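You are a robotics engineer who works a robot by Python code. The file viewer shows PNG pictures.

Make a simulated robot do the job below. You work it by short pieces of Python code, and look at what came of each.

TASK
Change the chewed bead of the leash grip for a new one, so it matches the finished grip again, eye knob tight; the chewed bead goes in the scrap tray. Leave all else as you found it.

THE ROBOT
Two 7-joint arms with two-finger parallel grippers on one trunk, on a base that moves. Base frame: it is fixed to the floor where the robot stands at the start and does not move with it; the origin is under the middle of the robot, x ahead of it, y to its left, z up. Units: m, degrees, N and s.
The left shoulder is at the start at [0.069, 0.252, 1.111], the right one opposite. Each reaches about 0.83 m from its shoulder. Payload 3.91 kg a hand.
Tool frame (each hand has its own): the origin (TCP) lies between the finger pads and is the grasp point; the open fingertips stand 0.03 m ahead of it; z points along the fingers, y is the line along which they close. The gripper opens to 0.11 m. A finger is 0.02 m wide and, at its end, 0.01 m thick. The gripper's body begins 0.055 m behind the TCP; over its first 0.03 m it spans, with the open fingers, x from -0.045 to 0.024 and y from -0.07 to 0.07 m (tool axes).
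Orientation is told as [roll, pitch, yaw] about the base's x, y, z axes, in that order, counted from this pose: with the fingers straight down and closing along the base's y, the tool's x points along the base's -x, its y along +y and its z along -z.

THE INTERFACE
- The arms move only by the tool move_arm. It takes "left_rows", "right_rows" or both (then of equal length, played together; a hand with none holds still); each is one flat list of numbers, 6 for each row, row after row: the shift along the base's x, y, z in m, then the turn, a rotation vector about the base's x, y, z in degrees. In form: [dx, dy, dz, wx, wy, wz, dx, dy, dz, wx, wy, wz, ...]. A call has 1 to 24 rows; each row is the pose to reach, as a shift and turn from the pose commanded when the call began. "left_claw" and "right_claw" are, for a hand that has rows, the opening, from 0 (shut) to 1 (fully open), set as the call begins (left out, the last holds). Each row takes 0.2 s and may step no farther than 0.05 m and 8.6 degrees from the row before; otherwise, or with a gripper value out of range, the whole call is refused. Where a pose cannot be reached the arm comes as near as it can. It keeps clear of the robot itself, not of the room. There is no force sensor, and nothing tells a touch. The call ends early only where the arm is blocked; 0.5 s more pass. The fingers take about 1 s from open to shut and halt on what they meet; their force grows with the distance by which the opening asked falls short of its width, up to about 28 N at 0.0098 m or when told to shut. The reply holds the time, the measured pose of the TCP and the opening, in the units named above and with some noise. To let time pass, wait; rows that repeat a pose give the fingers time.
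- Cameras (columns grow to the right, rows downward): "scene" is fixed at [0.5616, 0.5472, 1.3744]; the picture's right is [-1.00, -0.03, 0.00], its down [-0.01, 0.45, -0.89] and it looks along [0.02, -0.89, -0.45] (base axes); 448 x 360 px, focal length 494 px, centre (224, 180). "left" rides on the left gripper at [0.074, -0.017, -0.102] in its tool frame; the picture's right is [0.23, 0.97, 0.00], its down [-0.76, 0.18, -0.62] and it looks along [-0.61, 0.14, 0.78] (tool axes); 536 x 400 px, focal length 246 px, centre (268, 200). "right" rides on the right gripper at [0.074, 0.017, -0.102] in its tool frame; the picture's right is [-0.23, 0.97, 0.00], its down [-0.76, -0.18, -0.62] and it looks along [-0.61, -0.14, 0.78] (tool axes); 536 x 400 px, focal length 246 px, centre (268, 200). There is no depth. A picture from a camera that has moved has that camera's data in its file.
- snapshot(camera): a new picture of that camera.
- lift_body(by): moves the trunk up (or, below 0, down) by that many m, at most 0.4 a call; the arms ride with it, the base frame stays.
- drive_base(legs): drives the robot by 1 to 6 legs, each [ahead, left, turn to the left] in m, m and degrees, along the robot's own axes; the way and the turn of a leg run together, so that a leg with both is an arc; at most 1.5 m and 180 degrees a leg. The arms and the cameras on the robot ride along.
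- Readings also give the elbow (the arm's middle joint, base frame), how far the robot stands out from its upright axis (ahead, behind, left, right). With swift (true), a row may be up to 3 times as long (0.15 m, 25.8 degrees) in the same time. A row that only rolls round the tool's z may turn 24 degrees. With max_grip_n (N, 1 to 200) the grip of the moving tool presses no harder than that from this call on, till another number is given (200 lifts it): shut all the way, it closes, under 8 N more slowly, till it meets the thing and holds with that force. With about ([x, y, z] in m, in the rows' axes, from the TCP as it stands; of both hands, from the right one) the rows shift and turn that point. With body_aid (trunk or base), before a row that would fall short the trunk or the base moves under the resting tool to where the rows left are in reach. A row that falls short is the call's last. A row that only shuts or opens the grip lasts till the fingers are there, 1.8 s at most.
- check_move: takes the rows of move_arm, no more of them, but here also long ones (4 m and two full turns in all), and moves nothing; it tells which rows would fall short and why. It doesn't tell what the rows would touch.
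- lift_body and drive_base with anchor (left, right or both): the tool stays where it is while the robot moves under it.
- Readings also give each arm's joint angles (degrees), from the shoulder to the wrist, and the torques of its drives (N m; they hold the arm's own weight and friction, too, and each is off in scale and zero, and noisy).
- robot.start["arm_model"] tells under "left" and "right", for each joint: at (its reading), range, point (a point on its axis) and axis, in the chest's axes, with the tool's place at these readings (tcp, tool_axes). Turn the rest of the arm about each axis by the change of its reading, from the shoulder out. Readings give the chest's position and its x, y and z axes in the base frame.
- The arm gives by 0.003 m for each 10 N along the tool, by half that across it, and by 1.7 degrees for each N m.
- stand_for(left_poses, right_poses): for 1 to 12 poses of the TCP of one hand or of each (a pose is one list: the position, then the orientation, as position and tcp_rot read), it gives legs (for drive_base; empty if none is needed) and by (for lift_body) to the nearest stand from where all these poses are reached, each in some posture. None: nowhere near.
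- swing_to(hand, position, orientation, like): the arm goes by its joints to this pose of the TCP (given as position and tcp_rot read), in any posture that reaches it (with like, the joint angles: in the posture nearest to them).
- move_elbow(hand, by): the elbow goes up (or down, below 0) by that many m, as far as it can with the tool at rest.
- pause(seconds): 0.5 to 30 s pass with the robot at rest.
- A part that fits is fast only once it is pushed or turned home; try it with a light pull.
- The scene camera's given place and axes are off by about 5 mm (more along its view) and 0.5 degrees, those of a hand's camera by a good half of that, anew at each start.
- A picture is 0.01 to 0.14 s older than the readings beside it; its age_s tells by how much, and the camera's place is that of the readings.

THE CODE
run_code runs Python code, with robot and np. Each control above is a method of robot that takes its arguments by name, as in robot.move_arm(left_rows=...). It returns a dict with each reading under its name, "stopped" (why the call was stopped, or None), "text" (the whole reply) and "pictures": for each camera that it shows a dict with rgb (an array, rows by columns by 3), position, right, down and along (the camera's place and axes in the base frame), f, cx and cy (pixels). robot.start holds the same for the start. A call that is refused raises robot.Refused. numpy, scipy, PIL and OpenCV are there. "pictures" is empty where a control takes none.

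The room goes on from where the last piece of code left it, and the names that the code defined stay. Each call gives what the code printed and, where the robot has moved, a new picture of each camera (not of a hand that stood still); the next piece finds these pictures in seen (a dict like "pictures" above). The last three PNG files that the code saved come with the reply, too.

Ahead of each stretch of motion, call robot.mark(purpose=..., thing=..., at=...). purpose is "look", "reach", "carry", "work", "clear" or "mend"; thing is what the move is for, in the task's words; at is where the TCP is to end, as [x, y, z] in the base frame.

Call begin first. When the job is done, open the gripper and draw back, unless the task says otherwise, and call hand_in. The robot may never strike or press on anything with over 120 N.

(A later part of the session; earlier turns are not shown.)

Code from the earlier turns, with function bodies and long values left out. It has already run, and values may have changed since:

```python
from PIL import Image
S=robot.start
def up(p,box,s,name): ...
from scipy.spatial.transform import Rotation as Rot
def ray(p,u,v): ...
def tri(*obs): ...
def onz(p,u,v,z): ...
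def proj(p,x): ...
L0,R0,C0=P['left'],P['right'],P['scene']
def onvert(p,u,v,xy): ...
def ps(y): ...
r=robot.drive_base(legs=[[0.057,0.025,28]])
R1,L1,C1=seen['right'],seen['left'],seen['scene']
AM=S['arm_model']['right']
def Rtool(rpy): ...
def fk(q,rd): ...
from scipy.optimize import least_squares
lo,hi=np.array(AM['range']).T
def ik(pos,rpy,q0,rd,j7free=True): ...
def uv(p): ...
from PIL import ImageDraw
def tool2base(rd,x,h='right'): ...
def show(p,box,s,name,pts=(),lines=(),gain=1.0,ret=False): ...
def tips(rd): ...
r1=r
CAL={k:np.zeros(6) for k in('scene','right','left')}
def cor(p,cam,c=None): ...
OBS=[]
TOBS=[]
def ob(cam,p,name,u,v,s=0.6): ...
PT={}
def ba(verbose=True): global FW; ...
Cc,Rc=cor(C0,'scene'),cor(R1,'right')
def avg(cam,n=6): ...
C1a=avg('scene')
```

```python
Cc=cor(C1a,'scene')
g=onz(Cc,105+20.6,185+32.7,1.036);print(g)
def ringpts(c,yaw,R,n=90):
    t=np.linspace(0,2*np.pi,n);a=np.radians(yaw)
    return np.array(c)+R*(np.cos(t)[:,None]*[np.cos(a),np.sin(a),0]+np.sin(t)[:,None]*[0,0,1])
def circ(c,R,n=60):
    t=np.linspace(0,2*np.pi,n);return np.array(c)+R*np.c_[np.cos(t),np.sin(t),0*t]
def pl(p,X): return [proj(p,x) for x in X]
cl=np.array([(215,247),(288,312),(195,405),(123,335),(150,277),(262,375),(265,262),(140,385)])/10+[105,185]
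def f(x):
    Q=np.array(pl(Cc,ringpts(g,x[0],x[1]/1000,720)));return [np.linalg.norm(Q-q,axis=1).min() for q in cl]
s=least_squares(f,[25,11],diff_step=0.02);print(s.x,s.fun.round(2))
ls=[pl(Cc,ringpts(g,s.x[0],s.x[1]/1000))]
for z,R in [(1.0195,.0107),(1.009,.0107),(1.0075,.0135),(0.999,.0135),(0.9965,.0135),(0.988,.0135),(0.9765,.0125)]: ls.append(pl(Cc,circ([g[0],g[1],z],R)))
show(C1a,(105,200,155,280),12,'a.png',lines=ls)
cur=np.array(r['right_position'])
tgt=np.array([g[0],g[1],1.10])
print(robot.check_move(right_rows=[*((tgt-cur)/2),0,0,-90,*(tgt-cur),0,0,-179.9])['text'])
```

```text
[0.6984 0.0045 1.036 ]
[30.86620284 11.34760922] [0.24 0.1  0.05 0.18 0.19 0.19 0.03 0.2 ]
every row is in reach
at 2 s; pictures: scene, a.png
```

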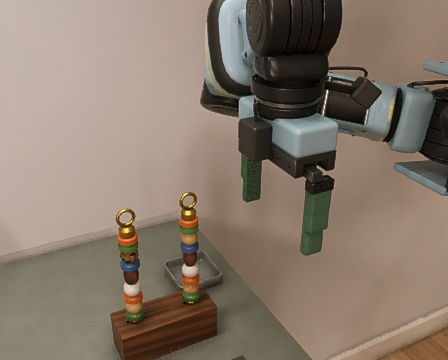

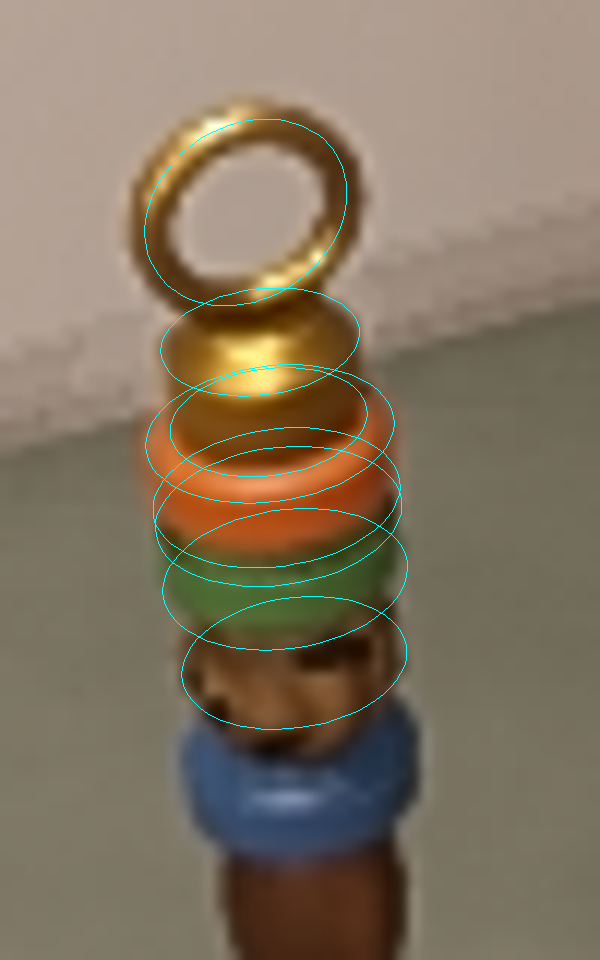

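```python
def rd_avg(n=5,cam='right'):
    ps=[robot.snapshot(camera=cam) for i in range(n)]
    q=dict(ps[-1]['pictures'][cam]);q['rgb']=np.mean([p['pictures'][cam]['rgb'] for p in ps],0)
    for k in('position','right','down','along'): q[k]=np.mean([p['pictures'][cam][k] for p in ps],0)
    return q,ps
q,ps=rd_avg();print(ps[0].keys());print([p['pictures']['right']['position'] for p in ps])
CMD=dict(p=np.array(r['right_position']),yaw=27.7)
LOG=[]
def rows_to(wps,step=0.04,astep=8.5):
    # wps: list of (pos,yaw[,step]); straight pieces, evenly cut
    rows=[];p,y=CMD['p'].copy(),CMD['yaw']
    for w in wps:
        q=p if w[0] is None else np.array(w[0],float);z=y if w[1] is None else w[1];st=w[2] if len(w)>2 else step
        d=np.linalg.norm(q-p);a=23.5 if d<1e-9 else astep
        n=max(1,int(np.ceil(d/st-1e-9)),int(np.ceil(abs(z-y)/a-1e-9)))
        for i in range(1,n+1): rows.append([*(p+(q-p)*i/n-CMD['p']),0,0,y+(z-y)*i/n-CMD['yaw']])
        p,y=q,z
    return rows,p,y
def brief(r):
    print('t',r['t'],'stop',r['stopped'],'pos',r['right_position'],'rot',r['right_tcp_rot'],'w',r['right_gripper_width'],'\n   q',r['right_joint angles'],'tq',r['right_joint torques'],'elbow uv',uv(r['right_elbow']))
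def go(wps,claw=None,step=0.04,**kw):
    global r
    rows,p,y=rows_to(wps,step)
    if claw is not None: kw['right_claw']=claw
    r=robot.move_arm(right_rows=[float(v) for row in rows for v in row],**kw)
    if r['stopped'] or 'short' in r['text']: print(r['text'])
    CMD['p'],CMD['yaw']=np.array(p),y
    LOG.append(r);brief(r);return r
robot.mark(purpose="reach",thing="eye knob of the leash grip",at=[0.698,0.005,1.058])
go([([0.6984,0.0045,1.092],-151)],claw=0.34)
```

```text
dict_keys(['stopped', 'text', 'taken', 'pictures'])
[array([0.436 , 0.0695, 1.2171]), array([0.436 , 0.0695, 1.2171]), array([0.436 , 0.0695, 1.2171]), array([0.436 , 0.0695, 1.2171]), array([0.436 , 0.0695, 1.2171])]
t 6.7 stop None pos [0.6983, 0.0042, 1.093] rot [-0.2, -0.1, -151.0] w 0.0369 
   q [148.3, 46.8, -106.1, 81.5, -71.1, 98.7, 32.2] tq [18.59, -3.62, 7.33, -1.95, -0.18, -0.06, 0.02] elbow uv [-0.04  -0.429]
at 7 s; pictures: scene, right
```

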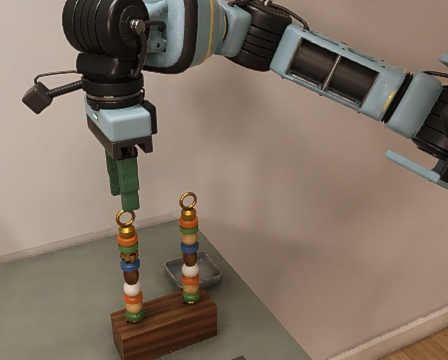

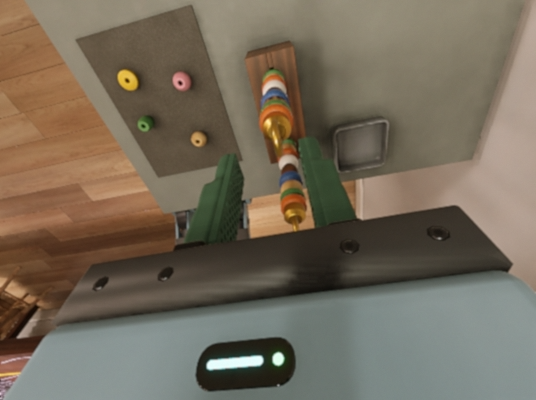

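```python
r2=r;R2=avg('right');C2=avg('scene')
show(R2,(210,30,340,240),5,'a.png',[proj(cor(R2,'right'),x) for x in tips(r)[::2]],lines=[pl(cor(R2,'right'),ringpts(g,29,.0113)),pl(cor(R2,'right'),circ([g[0],g[1],1.0105],.0107))],gain=1.3)
show(C2,(95,160,165,260),10,'b.png',[proj(cor(C2,'scene'),x) for x in tips(r)[::2]],gain=1.3)
show(R2,(70,0,250,185),6,'c.png',[proj(cor(R2,'right'),PT[n]) for n in('wood','pink','green','yel','m1','m2','m3')])
```

```text
at 7 s; pictures: a.png, b.png, c.png
```

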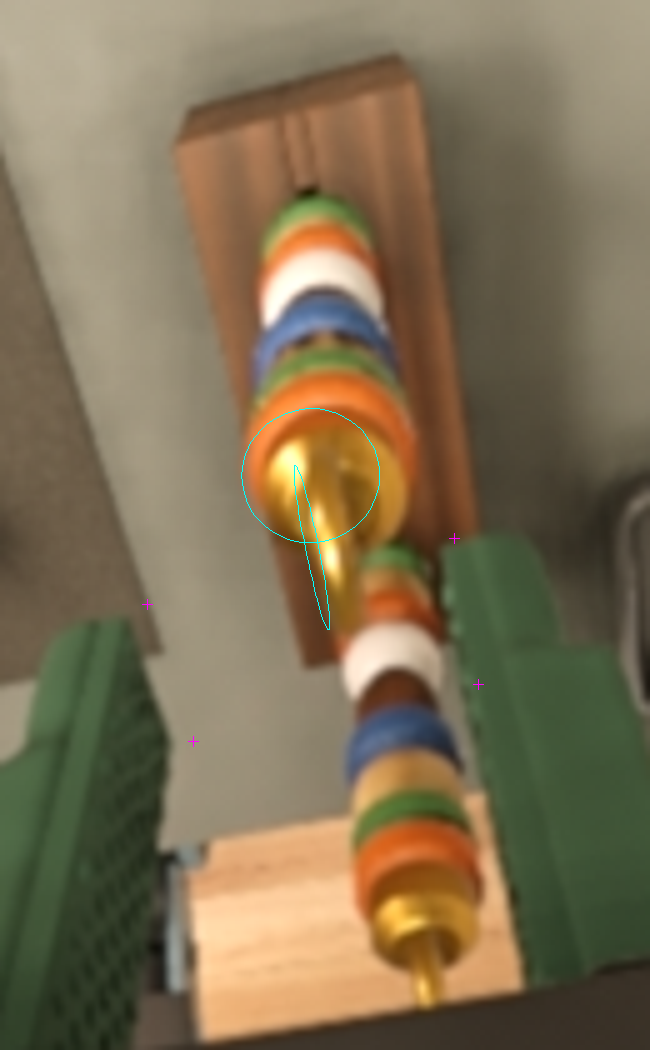

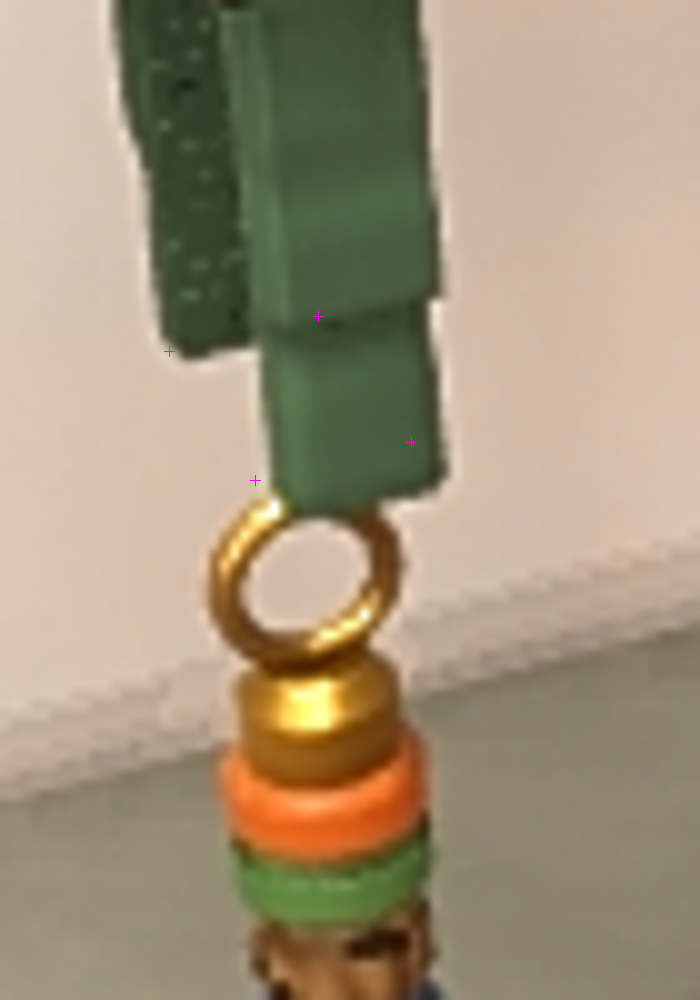

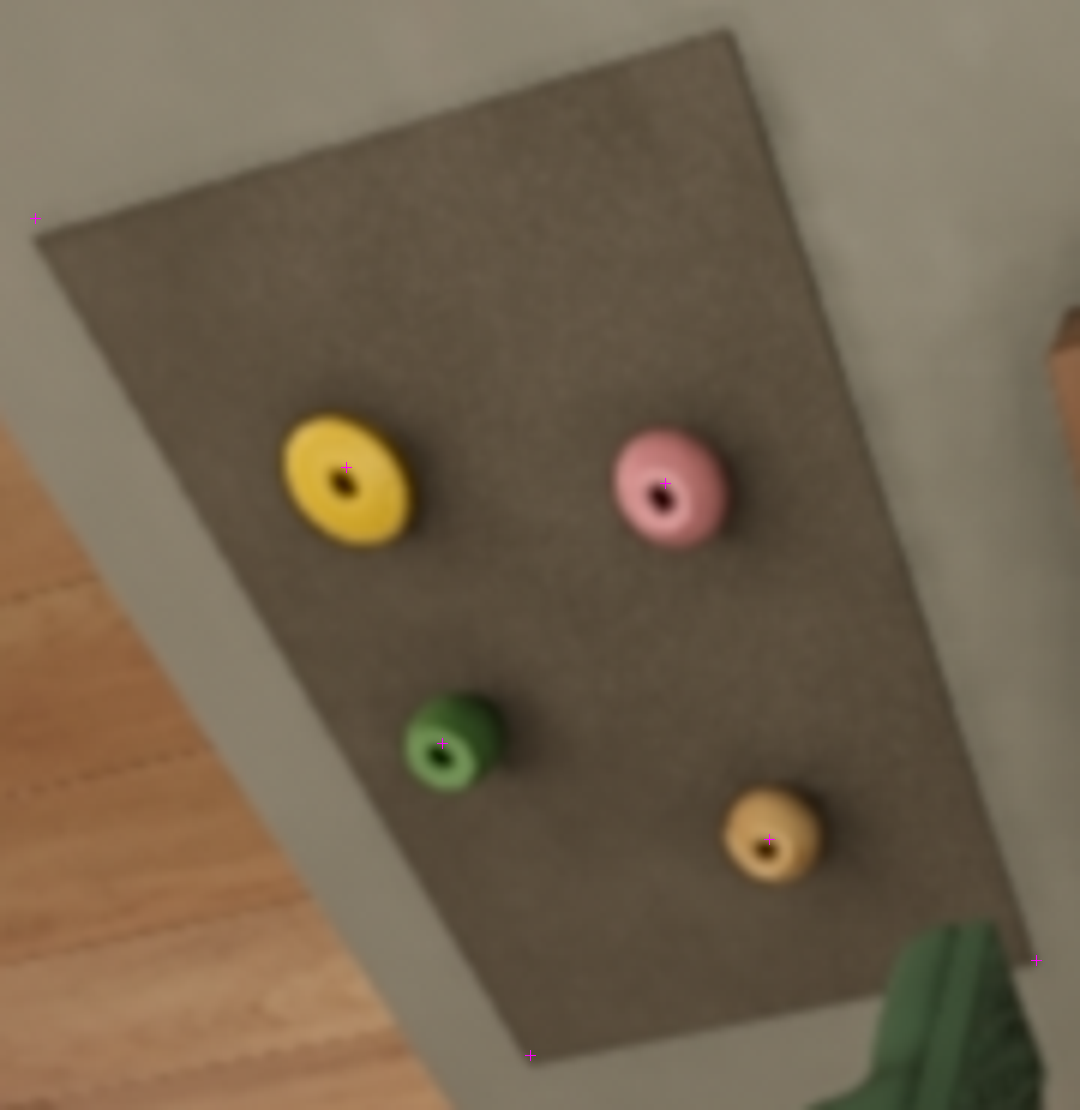

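```python
def mount(p,rd):
    Rt=Rtool(rd['right_tcp_rot']);M=np.array([p['right'],p['down'],p['along']]).T
    return (Rt.T@(p['position']-np.array(rd['right_position']))).round(4),(Rt.T@M).T.round(4)
for p,rd in[(R0,S),(R1,r1),(q,r1),(R2,r2),(seen['right'],r2),(r2['pictures']['right'],r2)]:
    m=mount(p,rd);print(p['position'],m[0],m[1].tolist())
print(robot.snapshot(camera='right')['text'])
show(R2,(215,125,325,205),10,'a.png',gain=1.6)
```

```text
Traceback (most recent call last):
  File "code12", line 5, in <module>
    for p,rd in[(R0,S),(R1,r1),(q,r1),(R2,r2),(seen['right'],r2),(r2['pictures']['right'],r2)]:
                                                                  ~~~~~~~~~~~~~~^^^^^^^^^
KeyError: 'right'
at 7 s; pictures: none, as the robot has not moved
```

```python
for p,rd in[(R0,S),(R1,r1),(q,r1),(R2,r2),(seen['right'],r2)]:
    m=mount(p,rd);print(p['position'],m[0],m[1].tolist())
print(robot.snapshot(camera='right')['text'])
show(R2,(215,125,325,205),10,'a.png',gain=1.6)
```

```text
[ 0.3568 -0.152   1.2166] [ 0.073   0.0167 -0.1023] [[-0.229, 0.9734, -0.0029], [-0.7609, -0.1809, -0.6233], [-0.6072, -0.1404, 0.782]]
[0.436  0.0695 1.2171] [ 0.0735  0.0181 -0.1031] [[-0.2269, 0.9739, 0.0019], [-0.7612, -0.1762, -0.6242], [-0.6076, -0.1431, 0.7812]]
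[0.436  0.0695 1.2171] [ 0.0735  0.0181 -0.1031] [[-0.2269, 0.9739, 0.0019], [-0.7612, -0.1762, -0.6242], [-0.6076, -0.1431, 0.7812]]
[0.7705 0.0258 1.1965] [ 0.0734  0.0157 -0.1037] [[-0.2269, 0.9739, 0.0004], [-0.762, -0.1773, -0.6229], [-0.6065, -0.1417, 0.7824]]
[0.7705 0.0258 1.1965] [ 0.0734  0.0157 -0.1037] [[-0.2269, 0.9739, 0.0004], [-0.762, -0.1773, -0.6229], [-0.6065, -0.1417, 0.7824]]
taken
at 7 s; pictures: a.png
```

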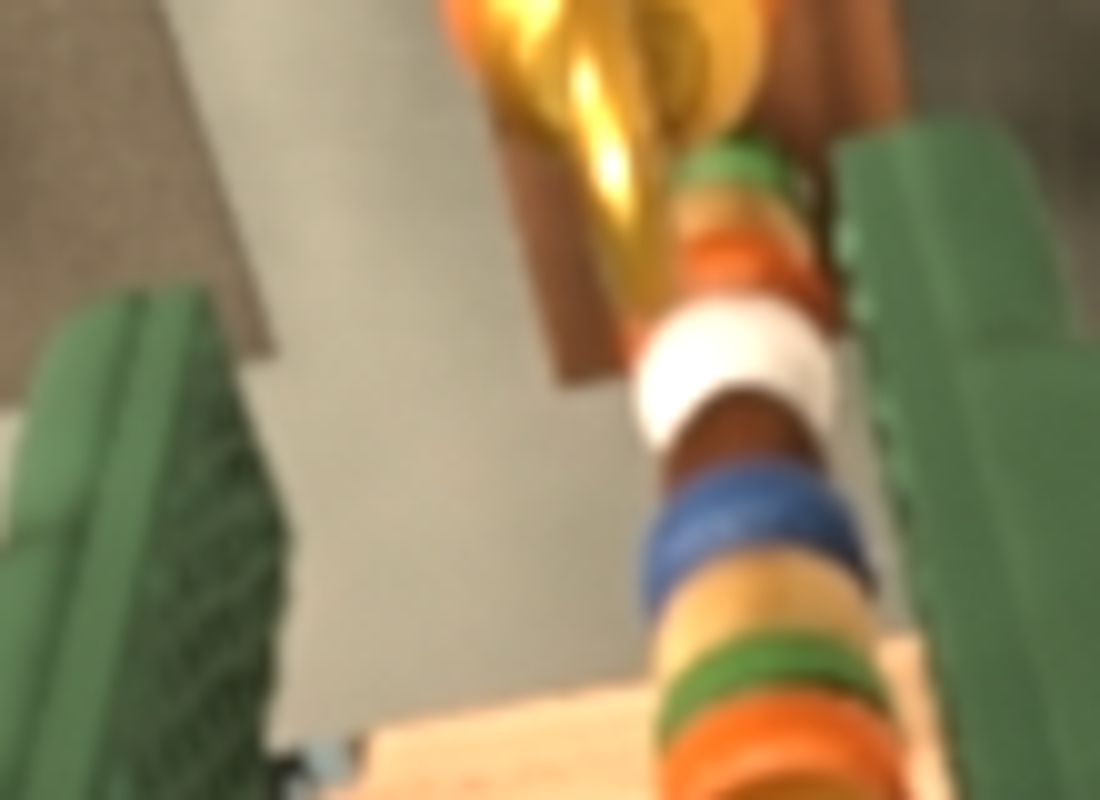

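```python
mt=np.array([0.0738,0.0170,-0.1023]);ma=np.array([-0.607,-0.1415,0.782]);ma/=np.linalg.norm(ma)
mr=np.array([ma[1],-ma[0],0]);mr/=np.linalg.norm(mr);MM=np.array([mr,np.cross(ma,mr),ma]).T;print(MM.T.round(4))
def true_rd(p,w):
    M=np.array([p['right'],p['down'],p['along']]).T
    Rt=Rot.from_matrix(M@MM.T).as_matrix()
    return dict(right_position=(p['position']-Rt@mt),right_tcp_rot=Rot.from_matrix(Rt@np.diag([-1.,1,-1])).as_euler('xyz',degrees=True),right_gripper_width=w)
t0,t1,t2=true_rd(R0,.11),true_rd(R1,.11),true_rd(R2,.0372)
for t in(t0,t1,t2): print(t['right_position'].round(4),t['right_tcp_rot'].round(2))
print('cmd delta',CMD['p']-r1['right_position'],'true delta',t2['right_position']-t1['right_position'])
TOBS=[(c,p,t1,s_,q_,sg) for c,p,_,s_,q_,sg in TOBS]
for sxy,q_ in [((1,-1),(235.9,153.6)),((-1,-1),(244.2,178.0)),((1,1),(298.3,139.5))]: TOBS.append(('right',R2,t2,sxy,np.array(q_),.6))
TOBS.append(('scene',C2,t2,(-1,1),np.array([112.9,196.0]),.8))
TOBS[-1]=('scene',C2,t2,(1,1),np.array([112.9,196.0]),.8)
for n,(a,b) in dict(wood=(766,849),green=(441,756),yel=(343,483),pink=(661,497),m2=(532,1065),m3=(33,239)).items(): ob('right',R2,n,70+a/6,b/6)
ob('right',R2,'b3',210+174/5,30+148/5,1);ob('right',R2,'b1',215+56,125+38.6,1)
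ob('scene',C2,'ringC',125.6,217.7,.3);ob('right',R2,'ringC',210+331/5,30+548/5,1.0)
ba()
```

```text
[[-0.227   0.9739  0.    ]
 [-0.7616 -0.1775 -0.6233]
 [-0.607  -0.1415  0.782 ]]
[ 0.4306 -0.169   1.1143] [ 0.06 -0.03 -0.12]
[0.5095 0.0888 1.115 ] [-2.000e-02 -1.400e-01  2.771e+01]
[0.6974 0.0052 1.0943] [-2.20e-01 -6.00e-02 -1.51e+02]
cmd delta [ 0.1888 -0.0834 -0.0221] true delta [ 0.18794531 -0.08368209 -0.02063899]
scene [ 0.3 -3.5 -2.1] [-0.69  0.42  0.15]
right [-0.9  2.2  0.7] [ 0.42 -0.07  0.11]
left [1.8 0.1 1.3] [ 0.02  0.34 -0.21]
fw 0.009120746431409693
{'b1': [0.5814, -0.0298, 0.8586], 'b2': [0.582, -0.0299, 0.7985], 'b3': [0.7113, 0.0407, 0.8578], 'b4': [0.6078, -0.0814, 0.8556], 'green': [0.5742, 0.1743, 0.8259], 'm1': [0.5409, 0.0127, 0.8006], 'm2': [0.461, 0.1611, 0.7994], 'm3': [0.6621, 0.2699, 0.799], 'pink': [0.6518, 0.124, 0.8205], 'ringC': [0.6988, 0.0011, 1.035], 'ringF': [0.6203, -0.0404, 1.0372], 'wood': [0.5683, 0.0913, 0.8207], 'yel': [0.6312, 0.2006, 0.8107]}
[('right', 'b1', array([-1.4,  0.5])), ('right', 'b4', array([ 0. , -1.1])), ('right', (-1, -1), array([ 1.1, -0.2]))]
at 7 s; pictures: none, as the robot has not moved
```

```python
g=np.array([0.6986,0.0018,1.0355])
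def knob_lines(p,g,yaw):
    return [pl(p,ringpts(g,yaw,.0113))]+[pl(p,circ([g[0],g[1],g[2]+dz],R)) for dz,R in[(-.0165,.0107),(-.0255,.0107),(-.029,.014)]]
show(R2,(250,90,310,170),12,'a.png',lines=knob_lines(cor(R2,'right'),g,29),gain=1.2)
show(C2,(105,180,155,260),12,'b.png',[proj(cor(C2,'scene'),x) for x in tips(t2)[::2]],lines=knob_lines(cor(C2,'scene'),g,29),gain=1.2)
```

```text
at 7 s; pictures: a.png, b.png
```

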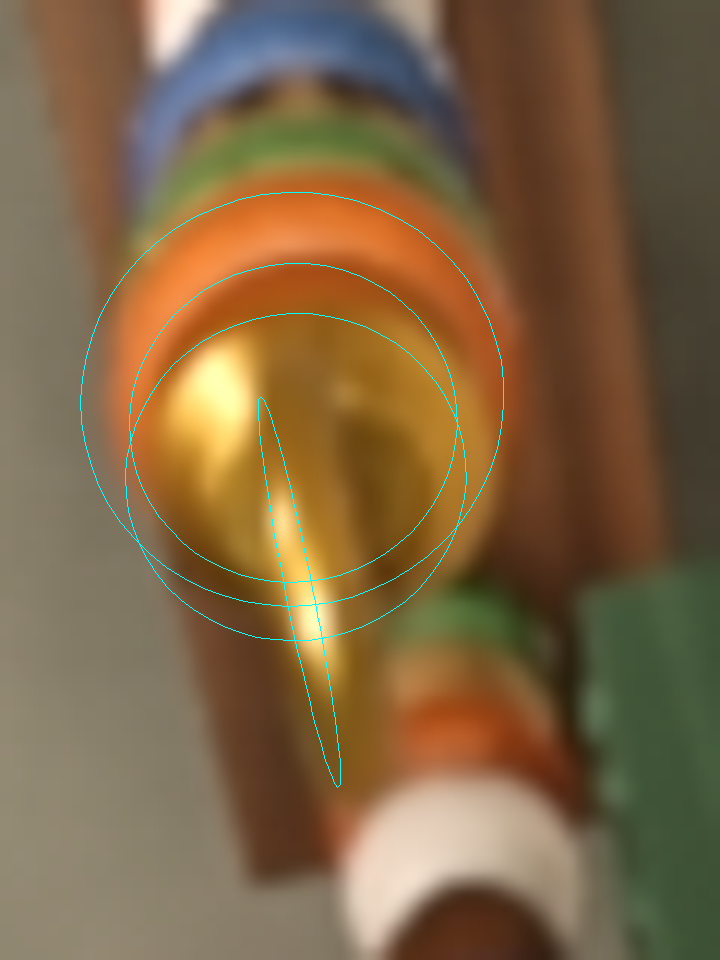

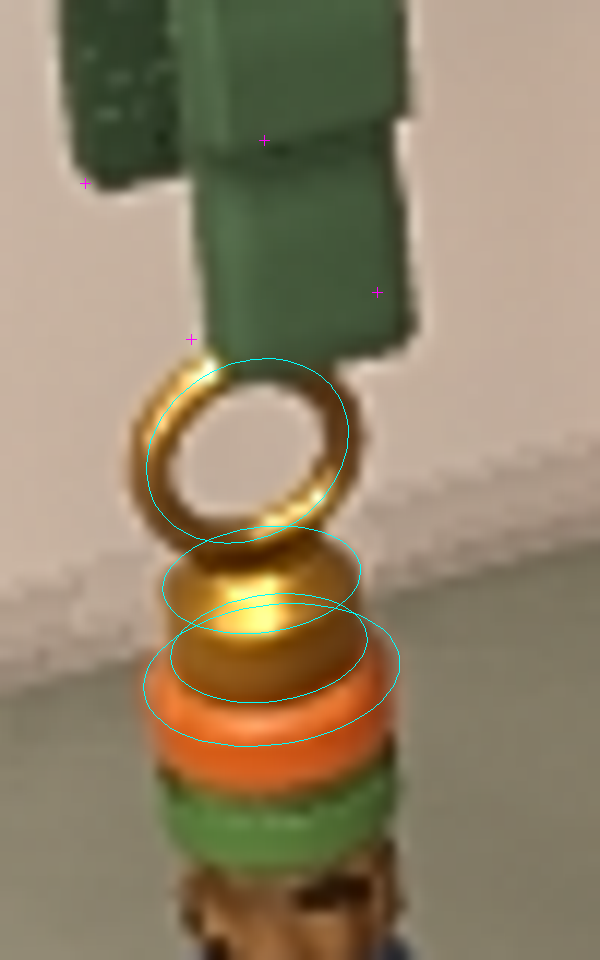

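```python
CMD['p']=CMD['p']+[-0.0005,0.0005,0.0012]
g=np.array([0.6995,0.0005,1.035])
go([([g[0],g[1],1.0575],None,0.02)])
r3=r;R3=avg('right');C3=avg('scene');t3=true_rd(R3,.0372);print(t3)
show(R3,(225,110,325,210),9,'a.png',[proj(cor(R3,'right'),x) for x in tips(t3)[::2]],lines=knob_lines(cor(R3,'right'),g,29),gain=1.2)
show(C3,(100,190,155,270),12,'b.png',[proj(cor(C3,'scene'),x) for x in tips(t3)[::2]],lines=knob_lines(cor(C3,'scene'),g,29),gain=1.2)
```

```text
t 7.5 stop None pos [0.6984, 0.0006, 1.0554] rot [-0.2, 0.0, -150.9] w 0.0369 
   q [145.2, 49.0, -106.7, 84.9, -73.3, 95.0, 32.9] tq [17.8, -3.64, 8.24, -2.18, -0.23, -0.16, -0.01] elbow uv [-0.041 -0.437]
{'right_position': array([0.6989539, 0.0015384, 1.0576309]), 'right_tcp_rot': array([-1.19978802e-01,  3.82538783e-03, -1.50888481e+02]), 'right_gripper_width': 0.0372}
at 7 s; pictures: scene, right, a.png, b.png
```

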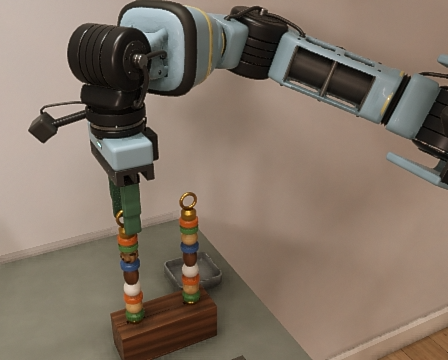

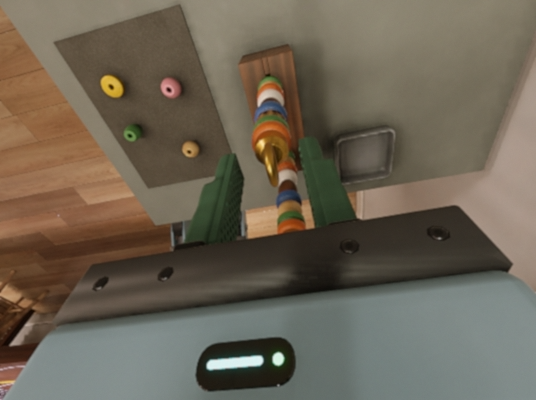

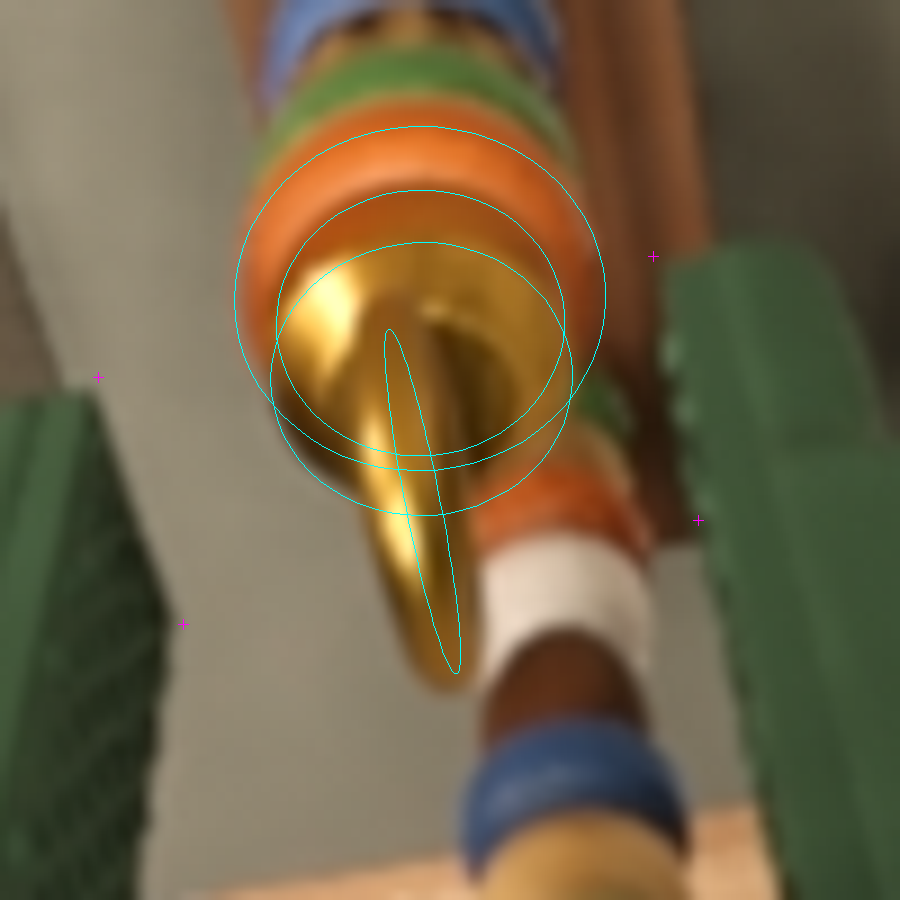

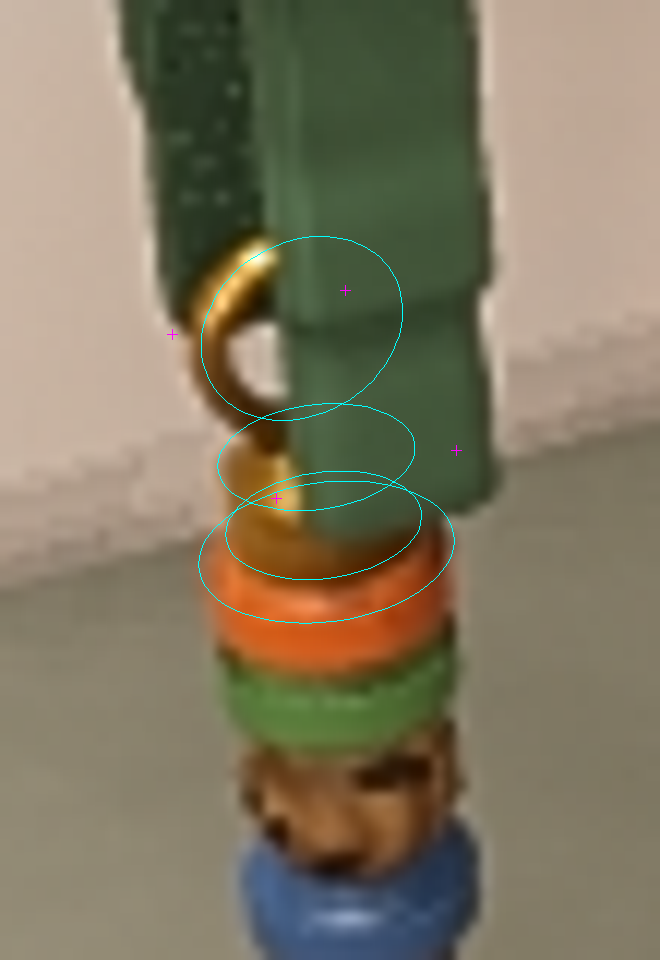

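```python
robot.mark(purpose="work",thing="eye knob of the leash grip",at=[0.70,0.0,1.058])
go([(CMD['p']+[0.0006,-0.0004,0],None)],claw=0.0)
R4=avg('right',3);C4=avg('scene',3)
go([(None,-141),(None,-131)])
R5=avg('right',3);C5=avg('scene',3)
def side(ims,name):
    W=sum(i.width for i in ims);H=max(i.height for i in ims);o=Image.new('RGB',(W,H));x=0
    for i in ims: o.paste(i,(x,0));x+=i.width
    o.save(name)
side([show(c,(100,190,225,360),4,'',ret=True) for c in(C3,C4,C5)],'a.png')
side([show(c,(225,30,325,210),5,'',ret=True) for c in(R4,R5)],'b.png')
```

```text
t 8.2 stop None pos [0.6991, 0.0005, 1.0565] rot [-0.1, 0.0, -150.9] w 0.0044 
   q [145.1, 48.9, -106.7, 84.8, -73.4, 95.0, 32.8] tq [18.06, -3.67, 7.98, -1.3, -0.08, -0.12, 0.08] elbow uv [-0.041 -0.437]
t 9.0 stop None pos [0.6983, -0.0004, 1.0556] rot [-0.1, 0.1, -131.3] w 0.0043 
   q [146.3, 48.8, -107.4, 84.7, -72.9, 95.1, 13.1] tq [17.48, -4.28, 8.04, -1.38, -0.09, -0.07, -0.08] elbow uv [-0.041 -0.44 ]
at 9 s; pictures: scene, right, a.png, b.png
```

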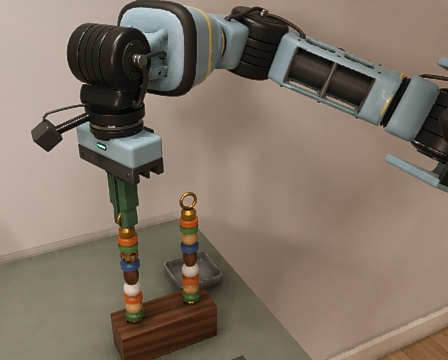

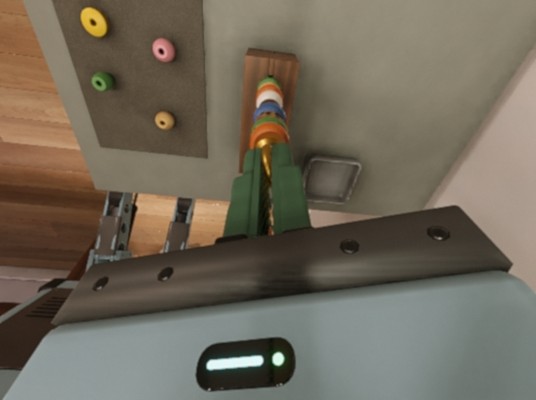

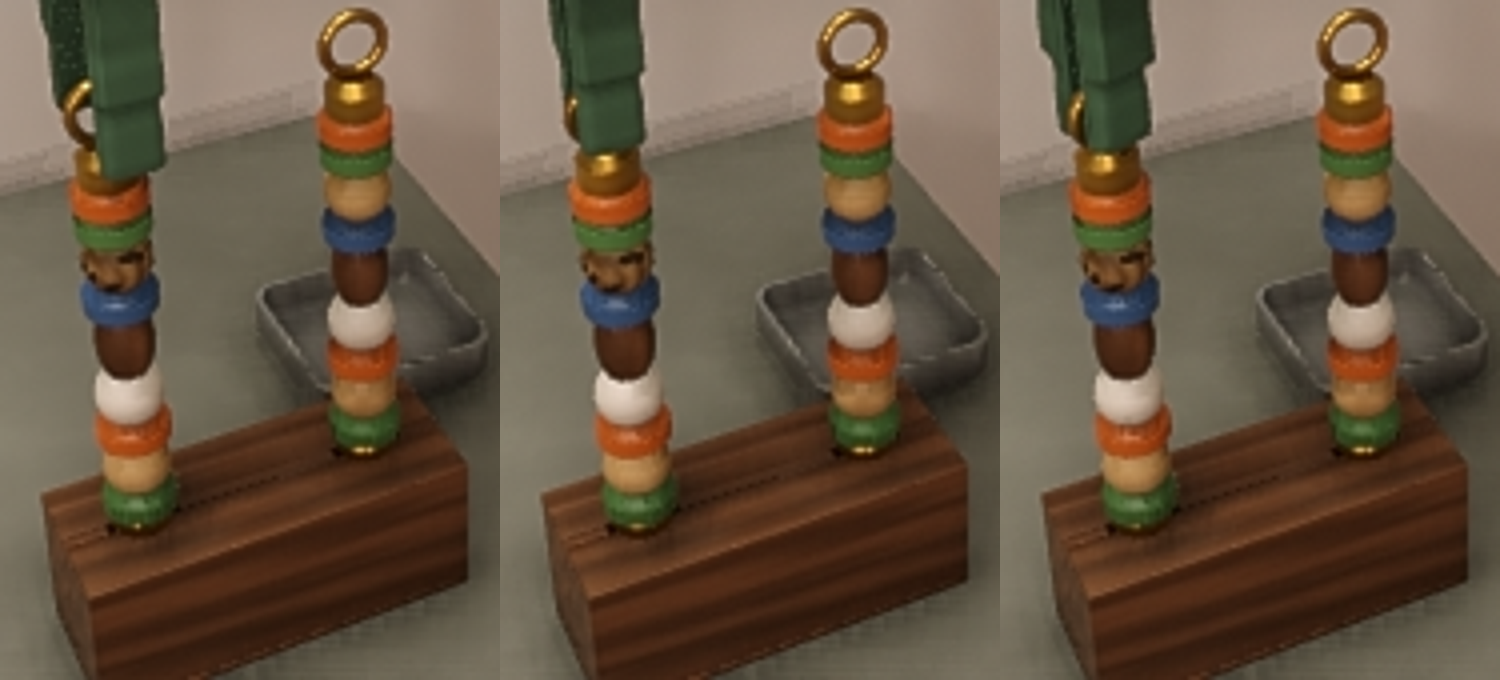

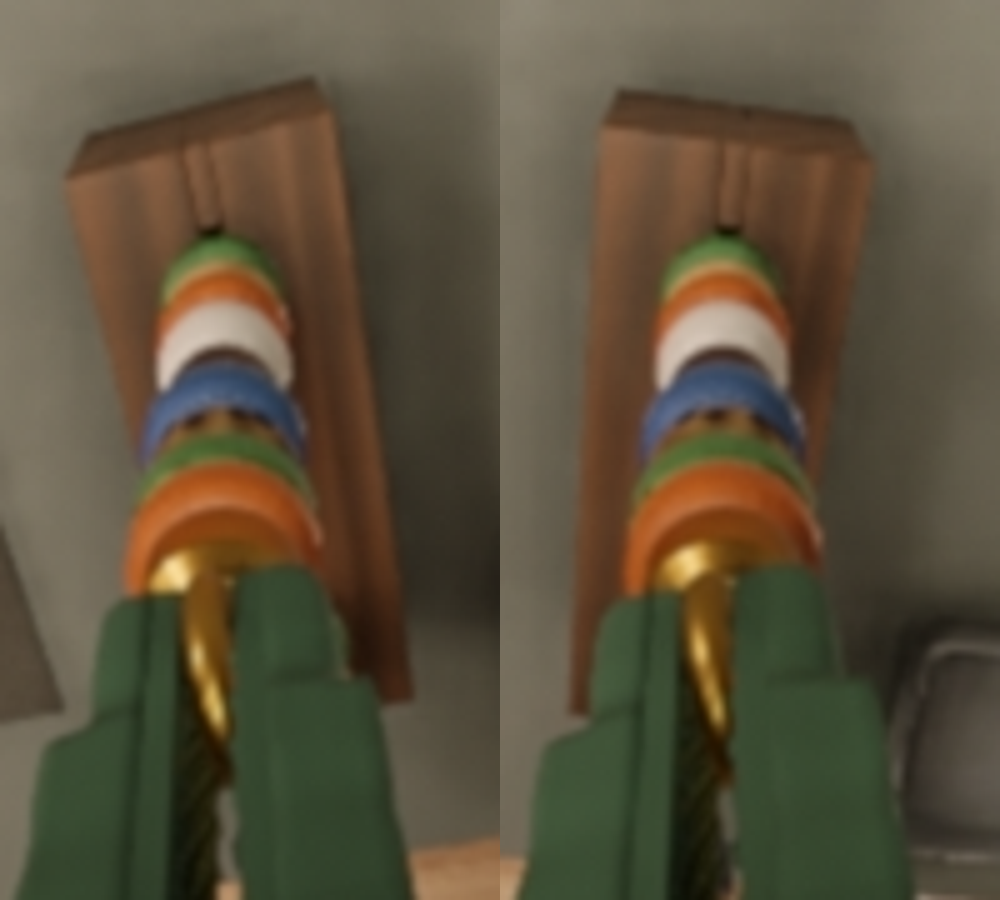

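```python
go([(None,29)])
R6=avg('right',3);C6=avg('scene',4);print(true_rd(R6,0))
side([show(c,(105,195,155,275),10,'',ret=True) for c in(C4,C6)],'a.png')
side([show(c,(225,60,325,210),6,'',ret=True) for c in(R4,R6)],'b.png')
```

```text
t 10.7 stop None pos [0.6997, 0.0004, 1.0563] rot [0.1, 0.0, 29.0] w 0.0043 
   q [136.9, 49.7, -94.5, 84.5, -79.2, 100.4, -145.9] tq [17.85, -3.38, 7.48, -1.04, -0.18, -0.11, 0.03] elbow uv [-0.034 -0.443]
{'right_position': array([7.00273280e-01, 9.79991005e-04, 1.05821338e+00]), 'right_tcp_rot': array([-9.44108619e-02,  1.14710980e-02,  2.89425305e+01]), 'right_gripper_width': 0}
at 11 s; pictures: scene, right, a.png, b.png
```

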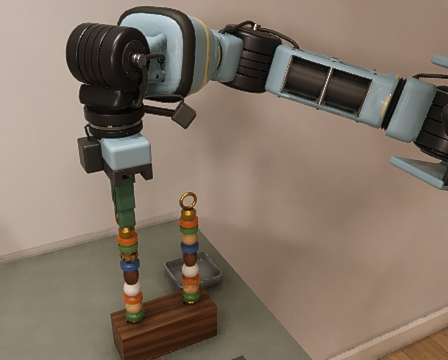

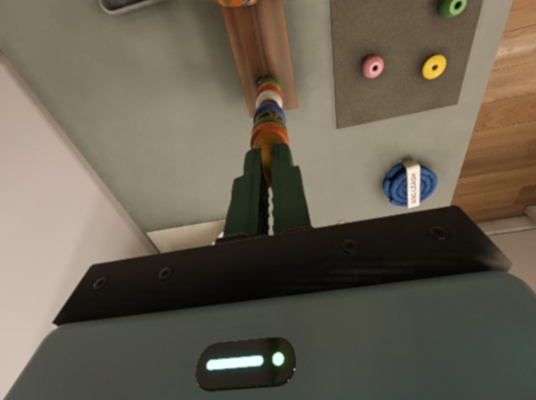

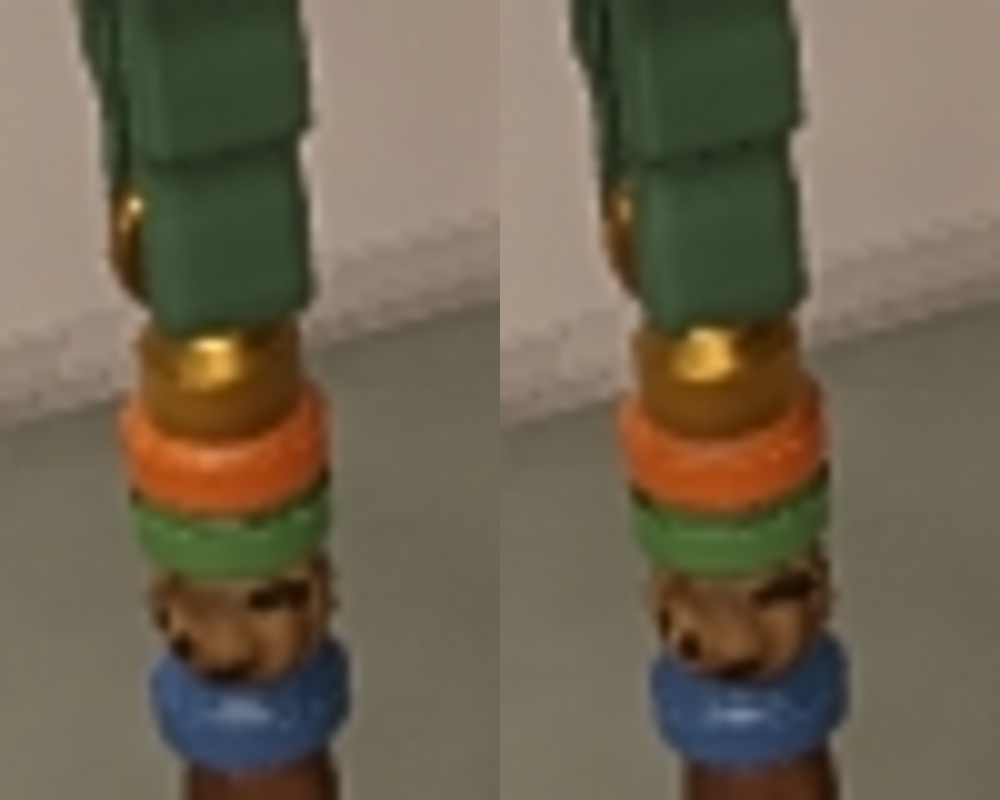

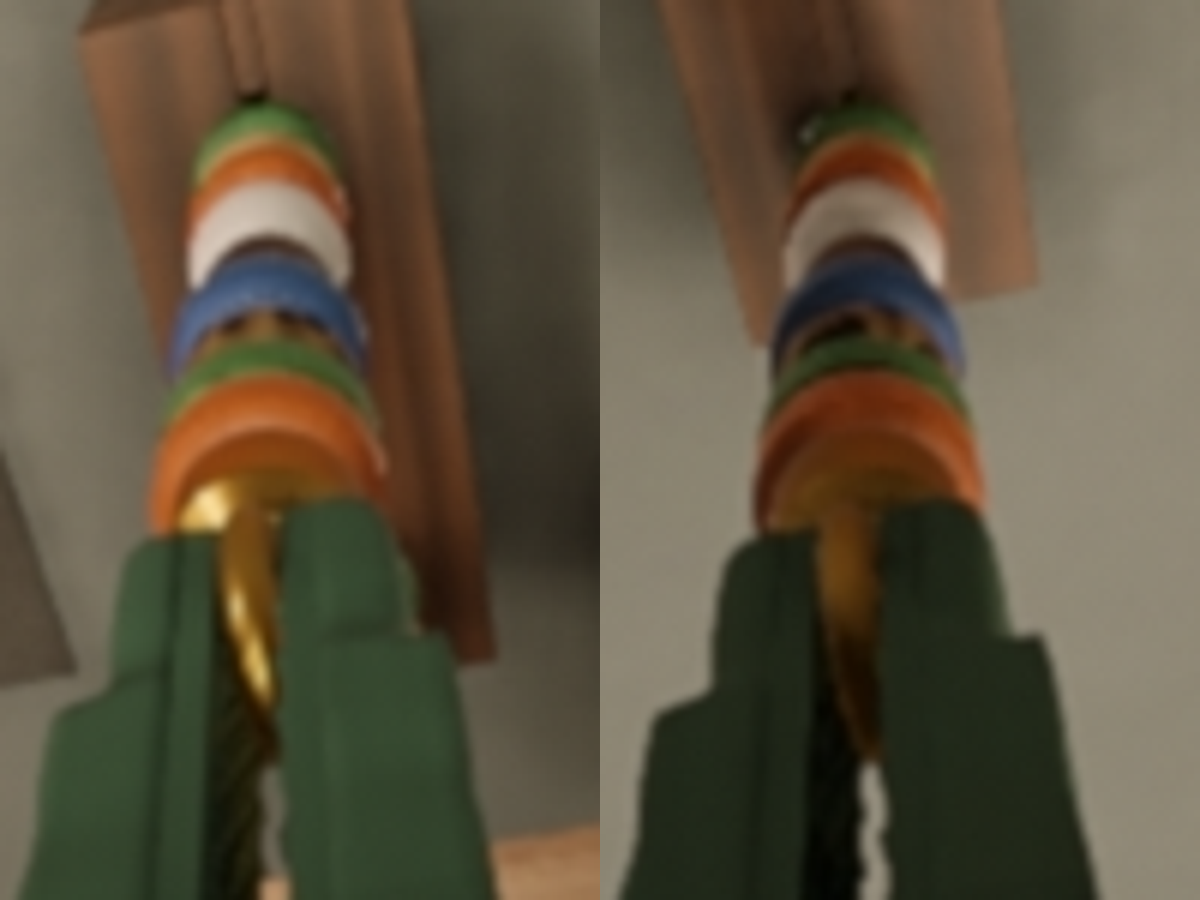

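```python
Z0=CMD['p'][2];XY=CMD['p'][:2].copy()
def P3(z): return [XY[0],XY[1],z]
go([(P3(Z0+0.0005),None),(None,-151)],claw=0.31)
C7=avg('scene',4);R7=avg('right',3)
go([(None,None),(None,29),(P3(Z0+0.004),None)],claw=0.0)
R8=avg('right',3);C8=avg('scene',4);print(true_rd(R8,0))
side([show(c,(105,195,155,335),7,'',ret=True) for c in(C3,C7,C6,C8)],'a.png')
side([show(c,(225,60,325,210),6,'',ret=True) for c in(R6,R8)],'b.png')
```

```text
t 13.4 stop None pos [0.6995, 0.0002, 1.056] rot [-0.1, -0.2, -151.2] w 0.0346 
   q [145.5, 48.6, -107.6, 84.3, -72.9, 94.7, 32.7] tq [18.54, -4.26, 8.14, -1.24, -0.17, 0.02, 0.0] elbow uv [-0.039 -0.437]
t 16.3 stop None pos [0.6999, -0.0, 1.0607] rot [0.0, 0.0, 29.2] w 0.0046 
   q [140.4, 49.3, -97.2, 84.1, -77.3, 100.3, -146.4] tq [18.74, -2.96, 8.54, -1.24, -0.05, -0.09, 0.1] elbow uv [-0.036 -0.438]
{'right_position': array([0.69822513, 0.00143017, 1.06122997]), 'right_tcp_rot': array([-1.29680782e-01,  6.80948647e-03,  2.91793915e+01]), 'right_gripper_width': 0}
at 16 s; pictures: scene, right, a.png, b.png
```

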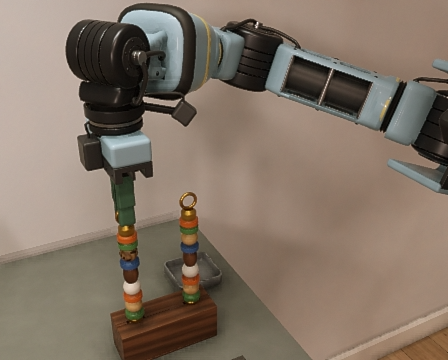

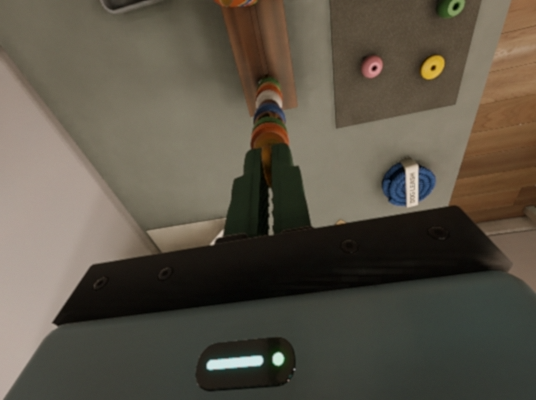

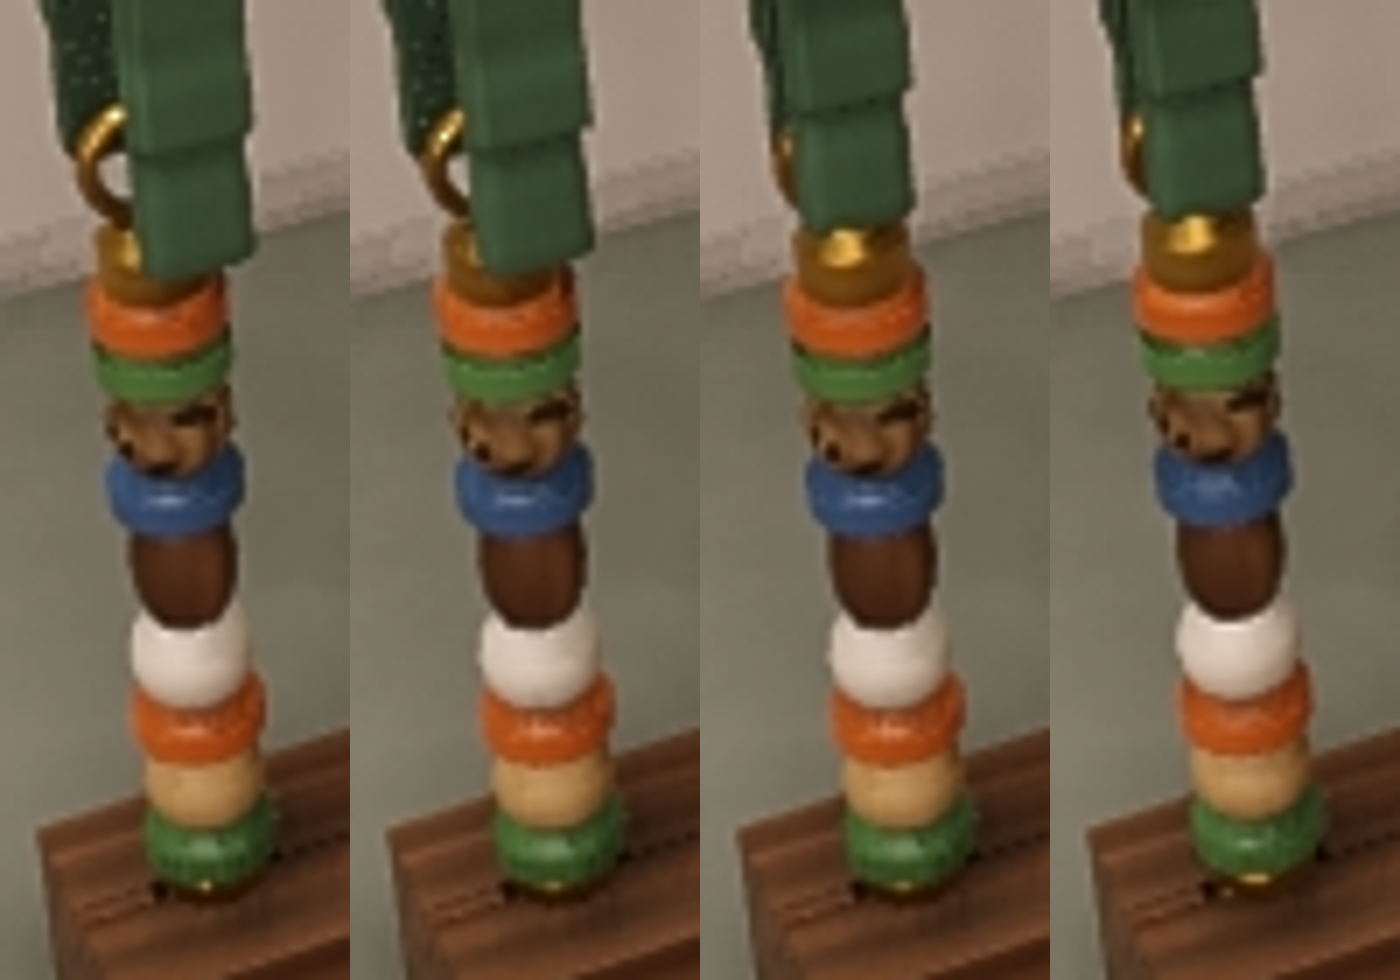

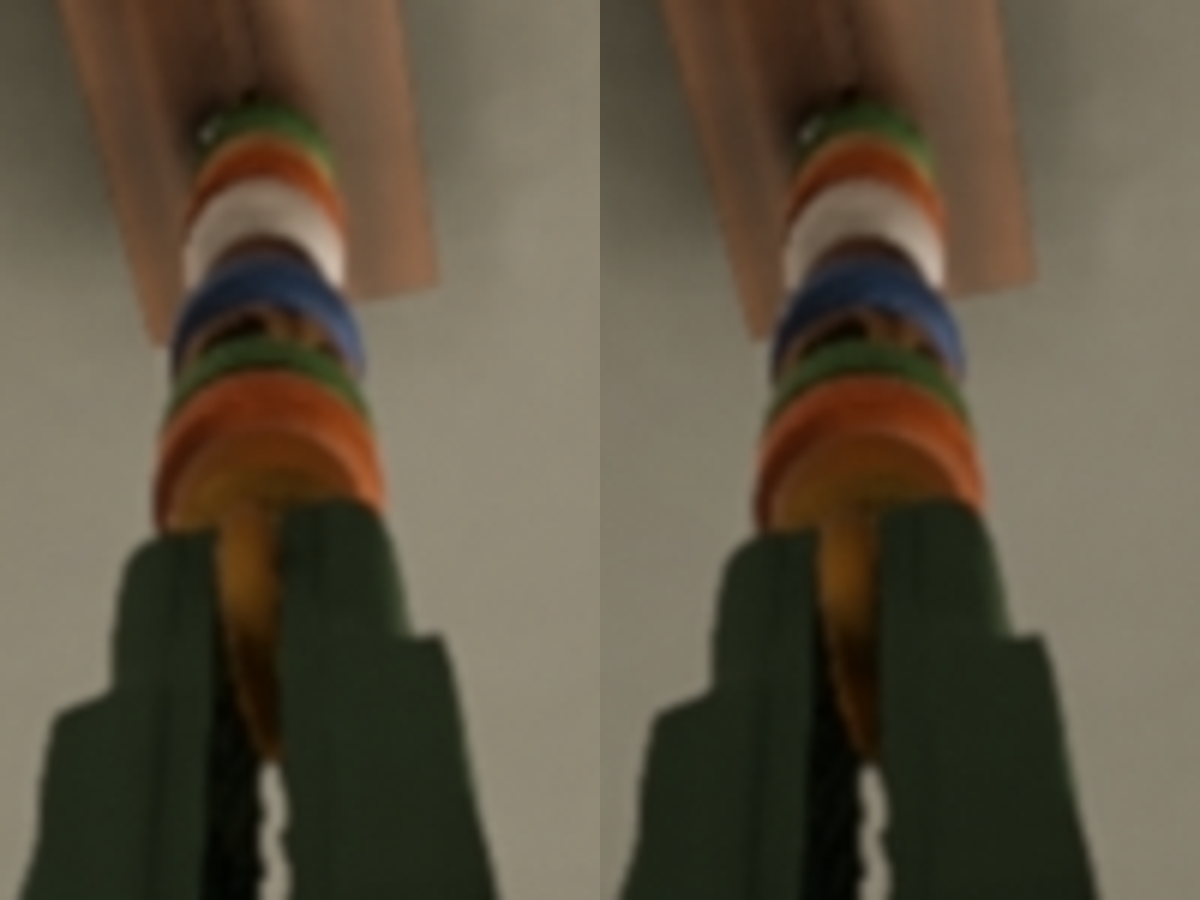

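```python
go([(P3(Z0+0.001),None)])
go([(None,None),(None,-151)],claw=0.31)
C9=avg('scene',4);R9=avg('right',3)
go([(None,None),(None,29),(P3(Z0+0.0045),None)],claw=0.0)
R10=avg('right',3);C10=avg('scene',4);print(true_rd(R10,0))
side([show(c,(105,195,155,335),7,'',ret=True) for c in(C3,C9,C8,C10)],'a.png')
side([show(c,(225,60,325,210),6,'',ret=True) for c in(R8,R10)],'b.png')
```

```text
t 16.8 stop None pos [0.7005, 0.0007, 1.0576] rot [0.0, 0.0, 29.1] w 0.0046 
   q [140.1, 49.4, -97.3, 84.3, -77.5, 100.0, -146.2] tq [18.11, -2.37, 8.18, -0.7, -0.07, -0.19, 0.01] elbow uv [-0.035 -0.44 ]
t 19.5 stop None pos [0.7001, 0.0005, 1.0576] rot [-0.2, 0.0, -151.3] w 0.0344 
   q [147.6, 48.4, -108.9, 84.0, -71.7, 94.8, 32.4] tq [18.21, -4.86, 7.73, -1.73, -0.16, -0.1, 0.04] elbow uv [-0.044 -0.433]
t 22.4 stop None pos [0.6999, 0.0013, 1.0596] rot [-0.2, 0.1, 29.4] w 0.0045 
   q [140.3, 49.2, -96.4, 83.9, -77.5, 101.0, -146.4] tq [19.19, -3.33, 8.23, -1.17, 0.06, -0.14, 0.05] elbow uv [-0.034 -0.438]
{'right_position': array([7.00783327e-01, 9.37689940e-04, 1.06166103e+00]), 'right_tcp_rot': array([-0.29155847,  0.09856458, 29.28923414]), 'right_gripper_width': 0}
at 22 s; pictures: scene, a.png, b.png
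```

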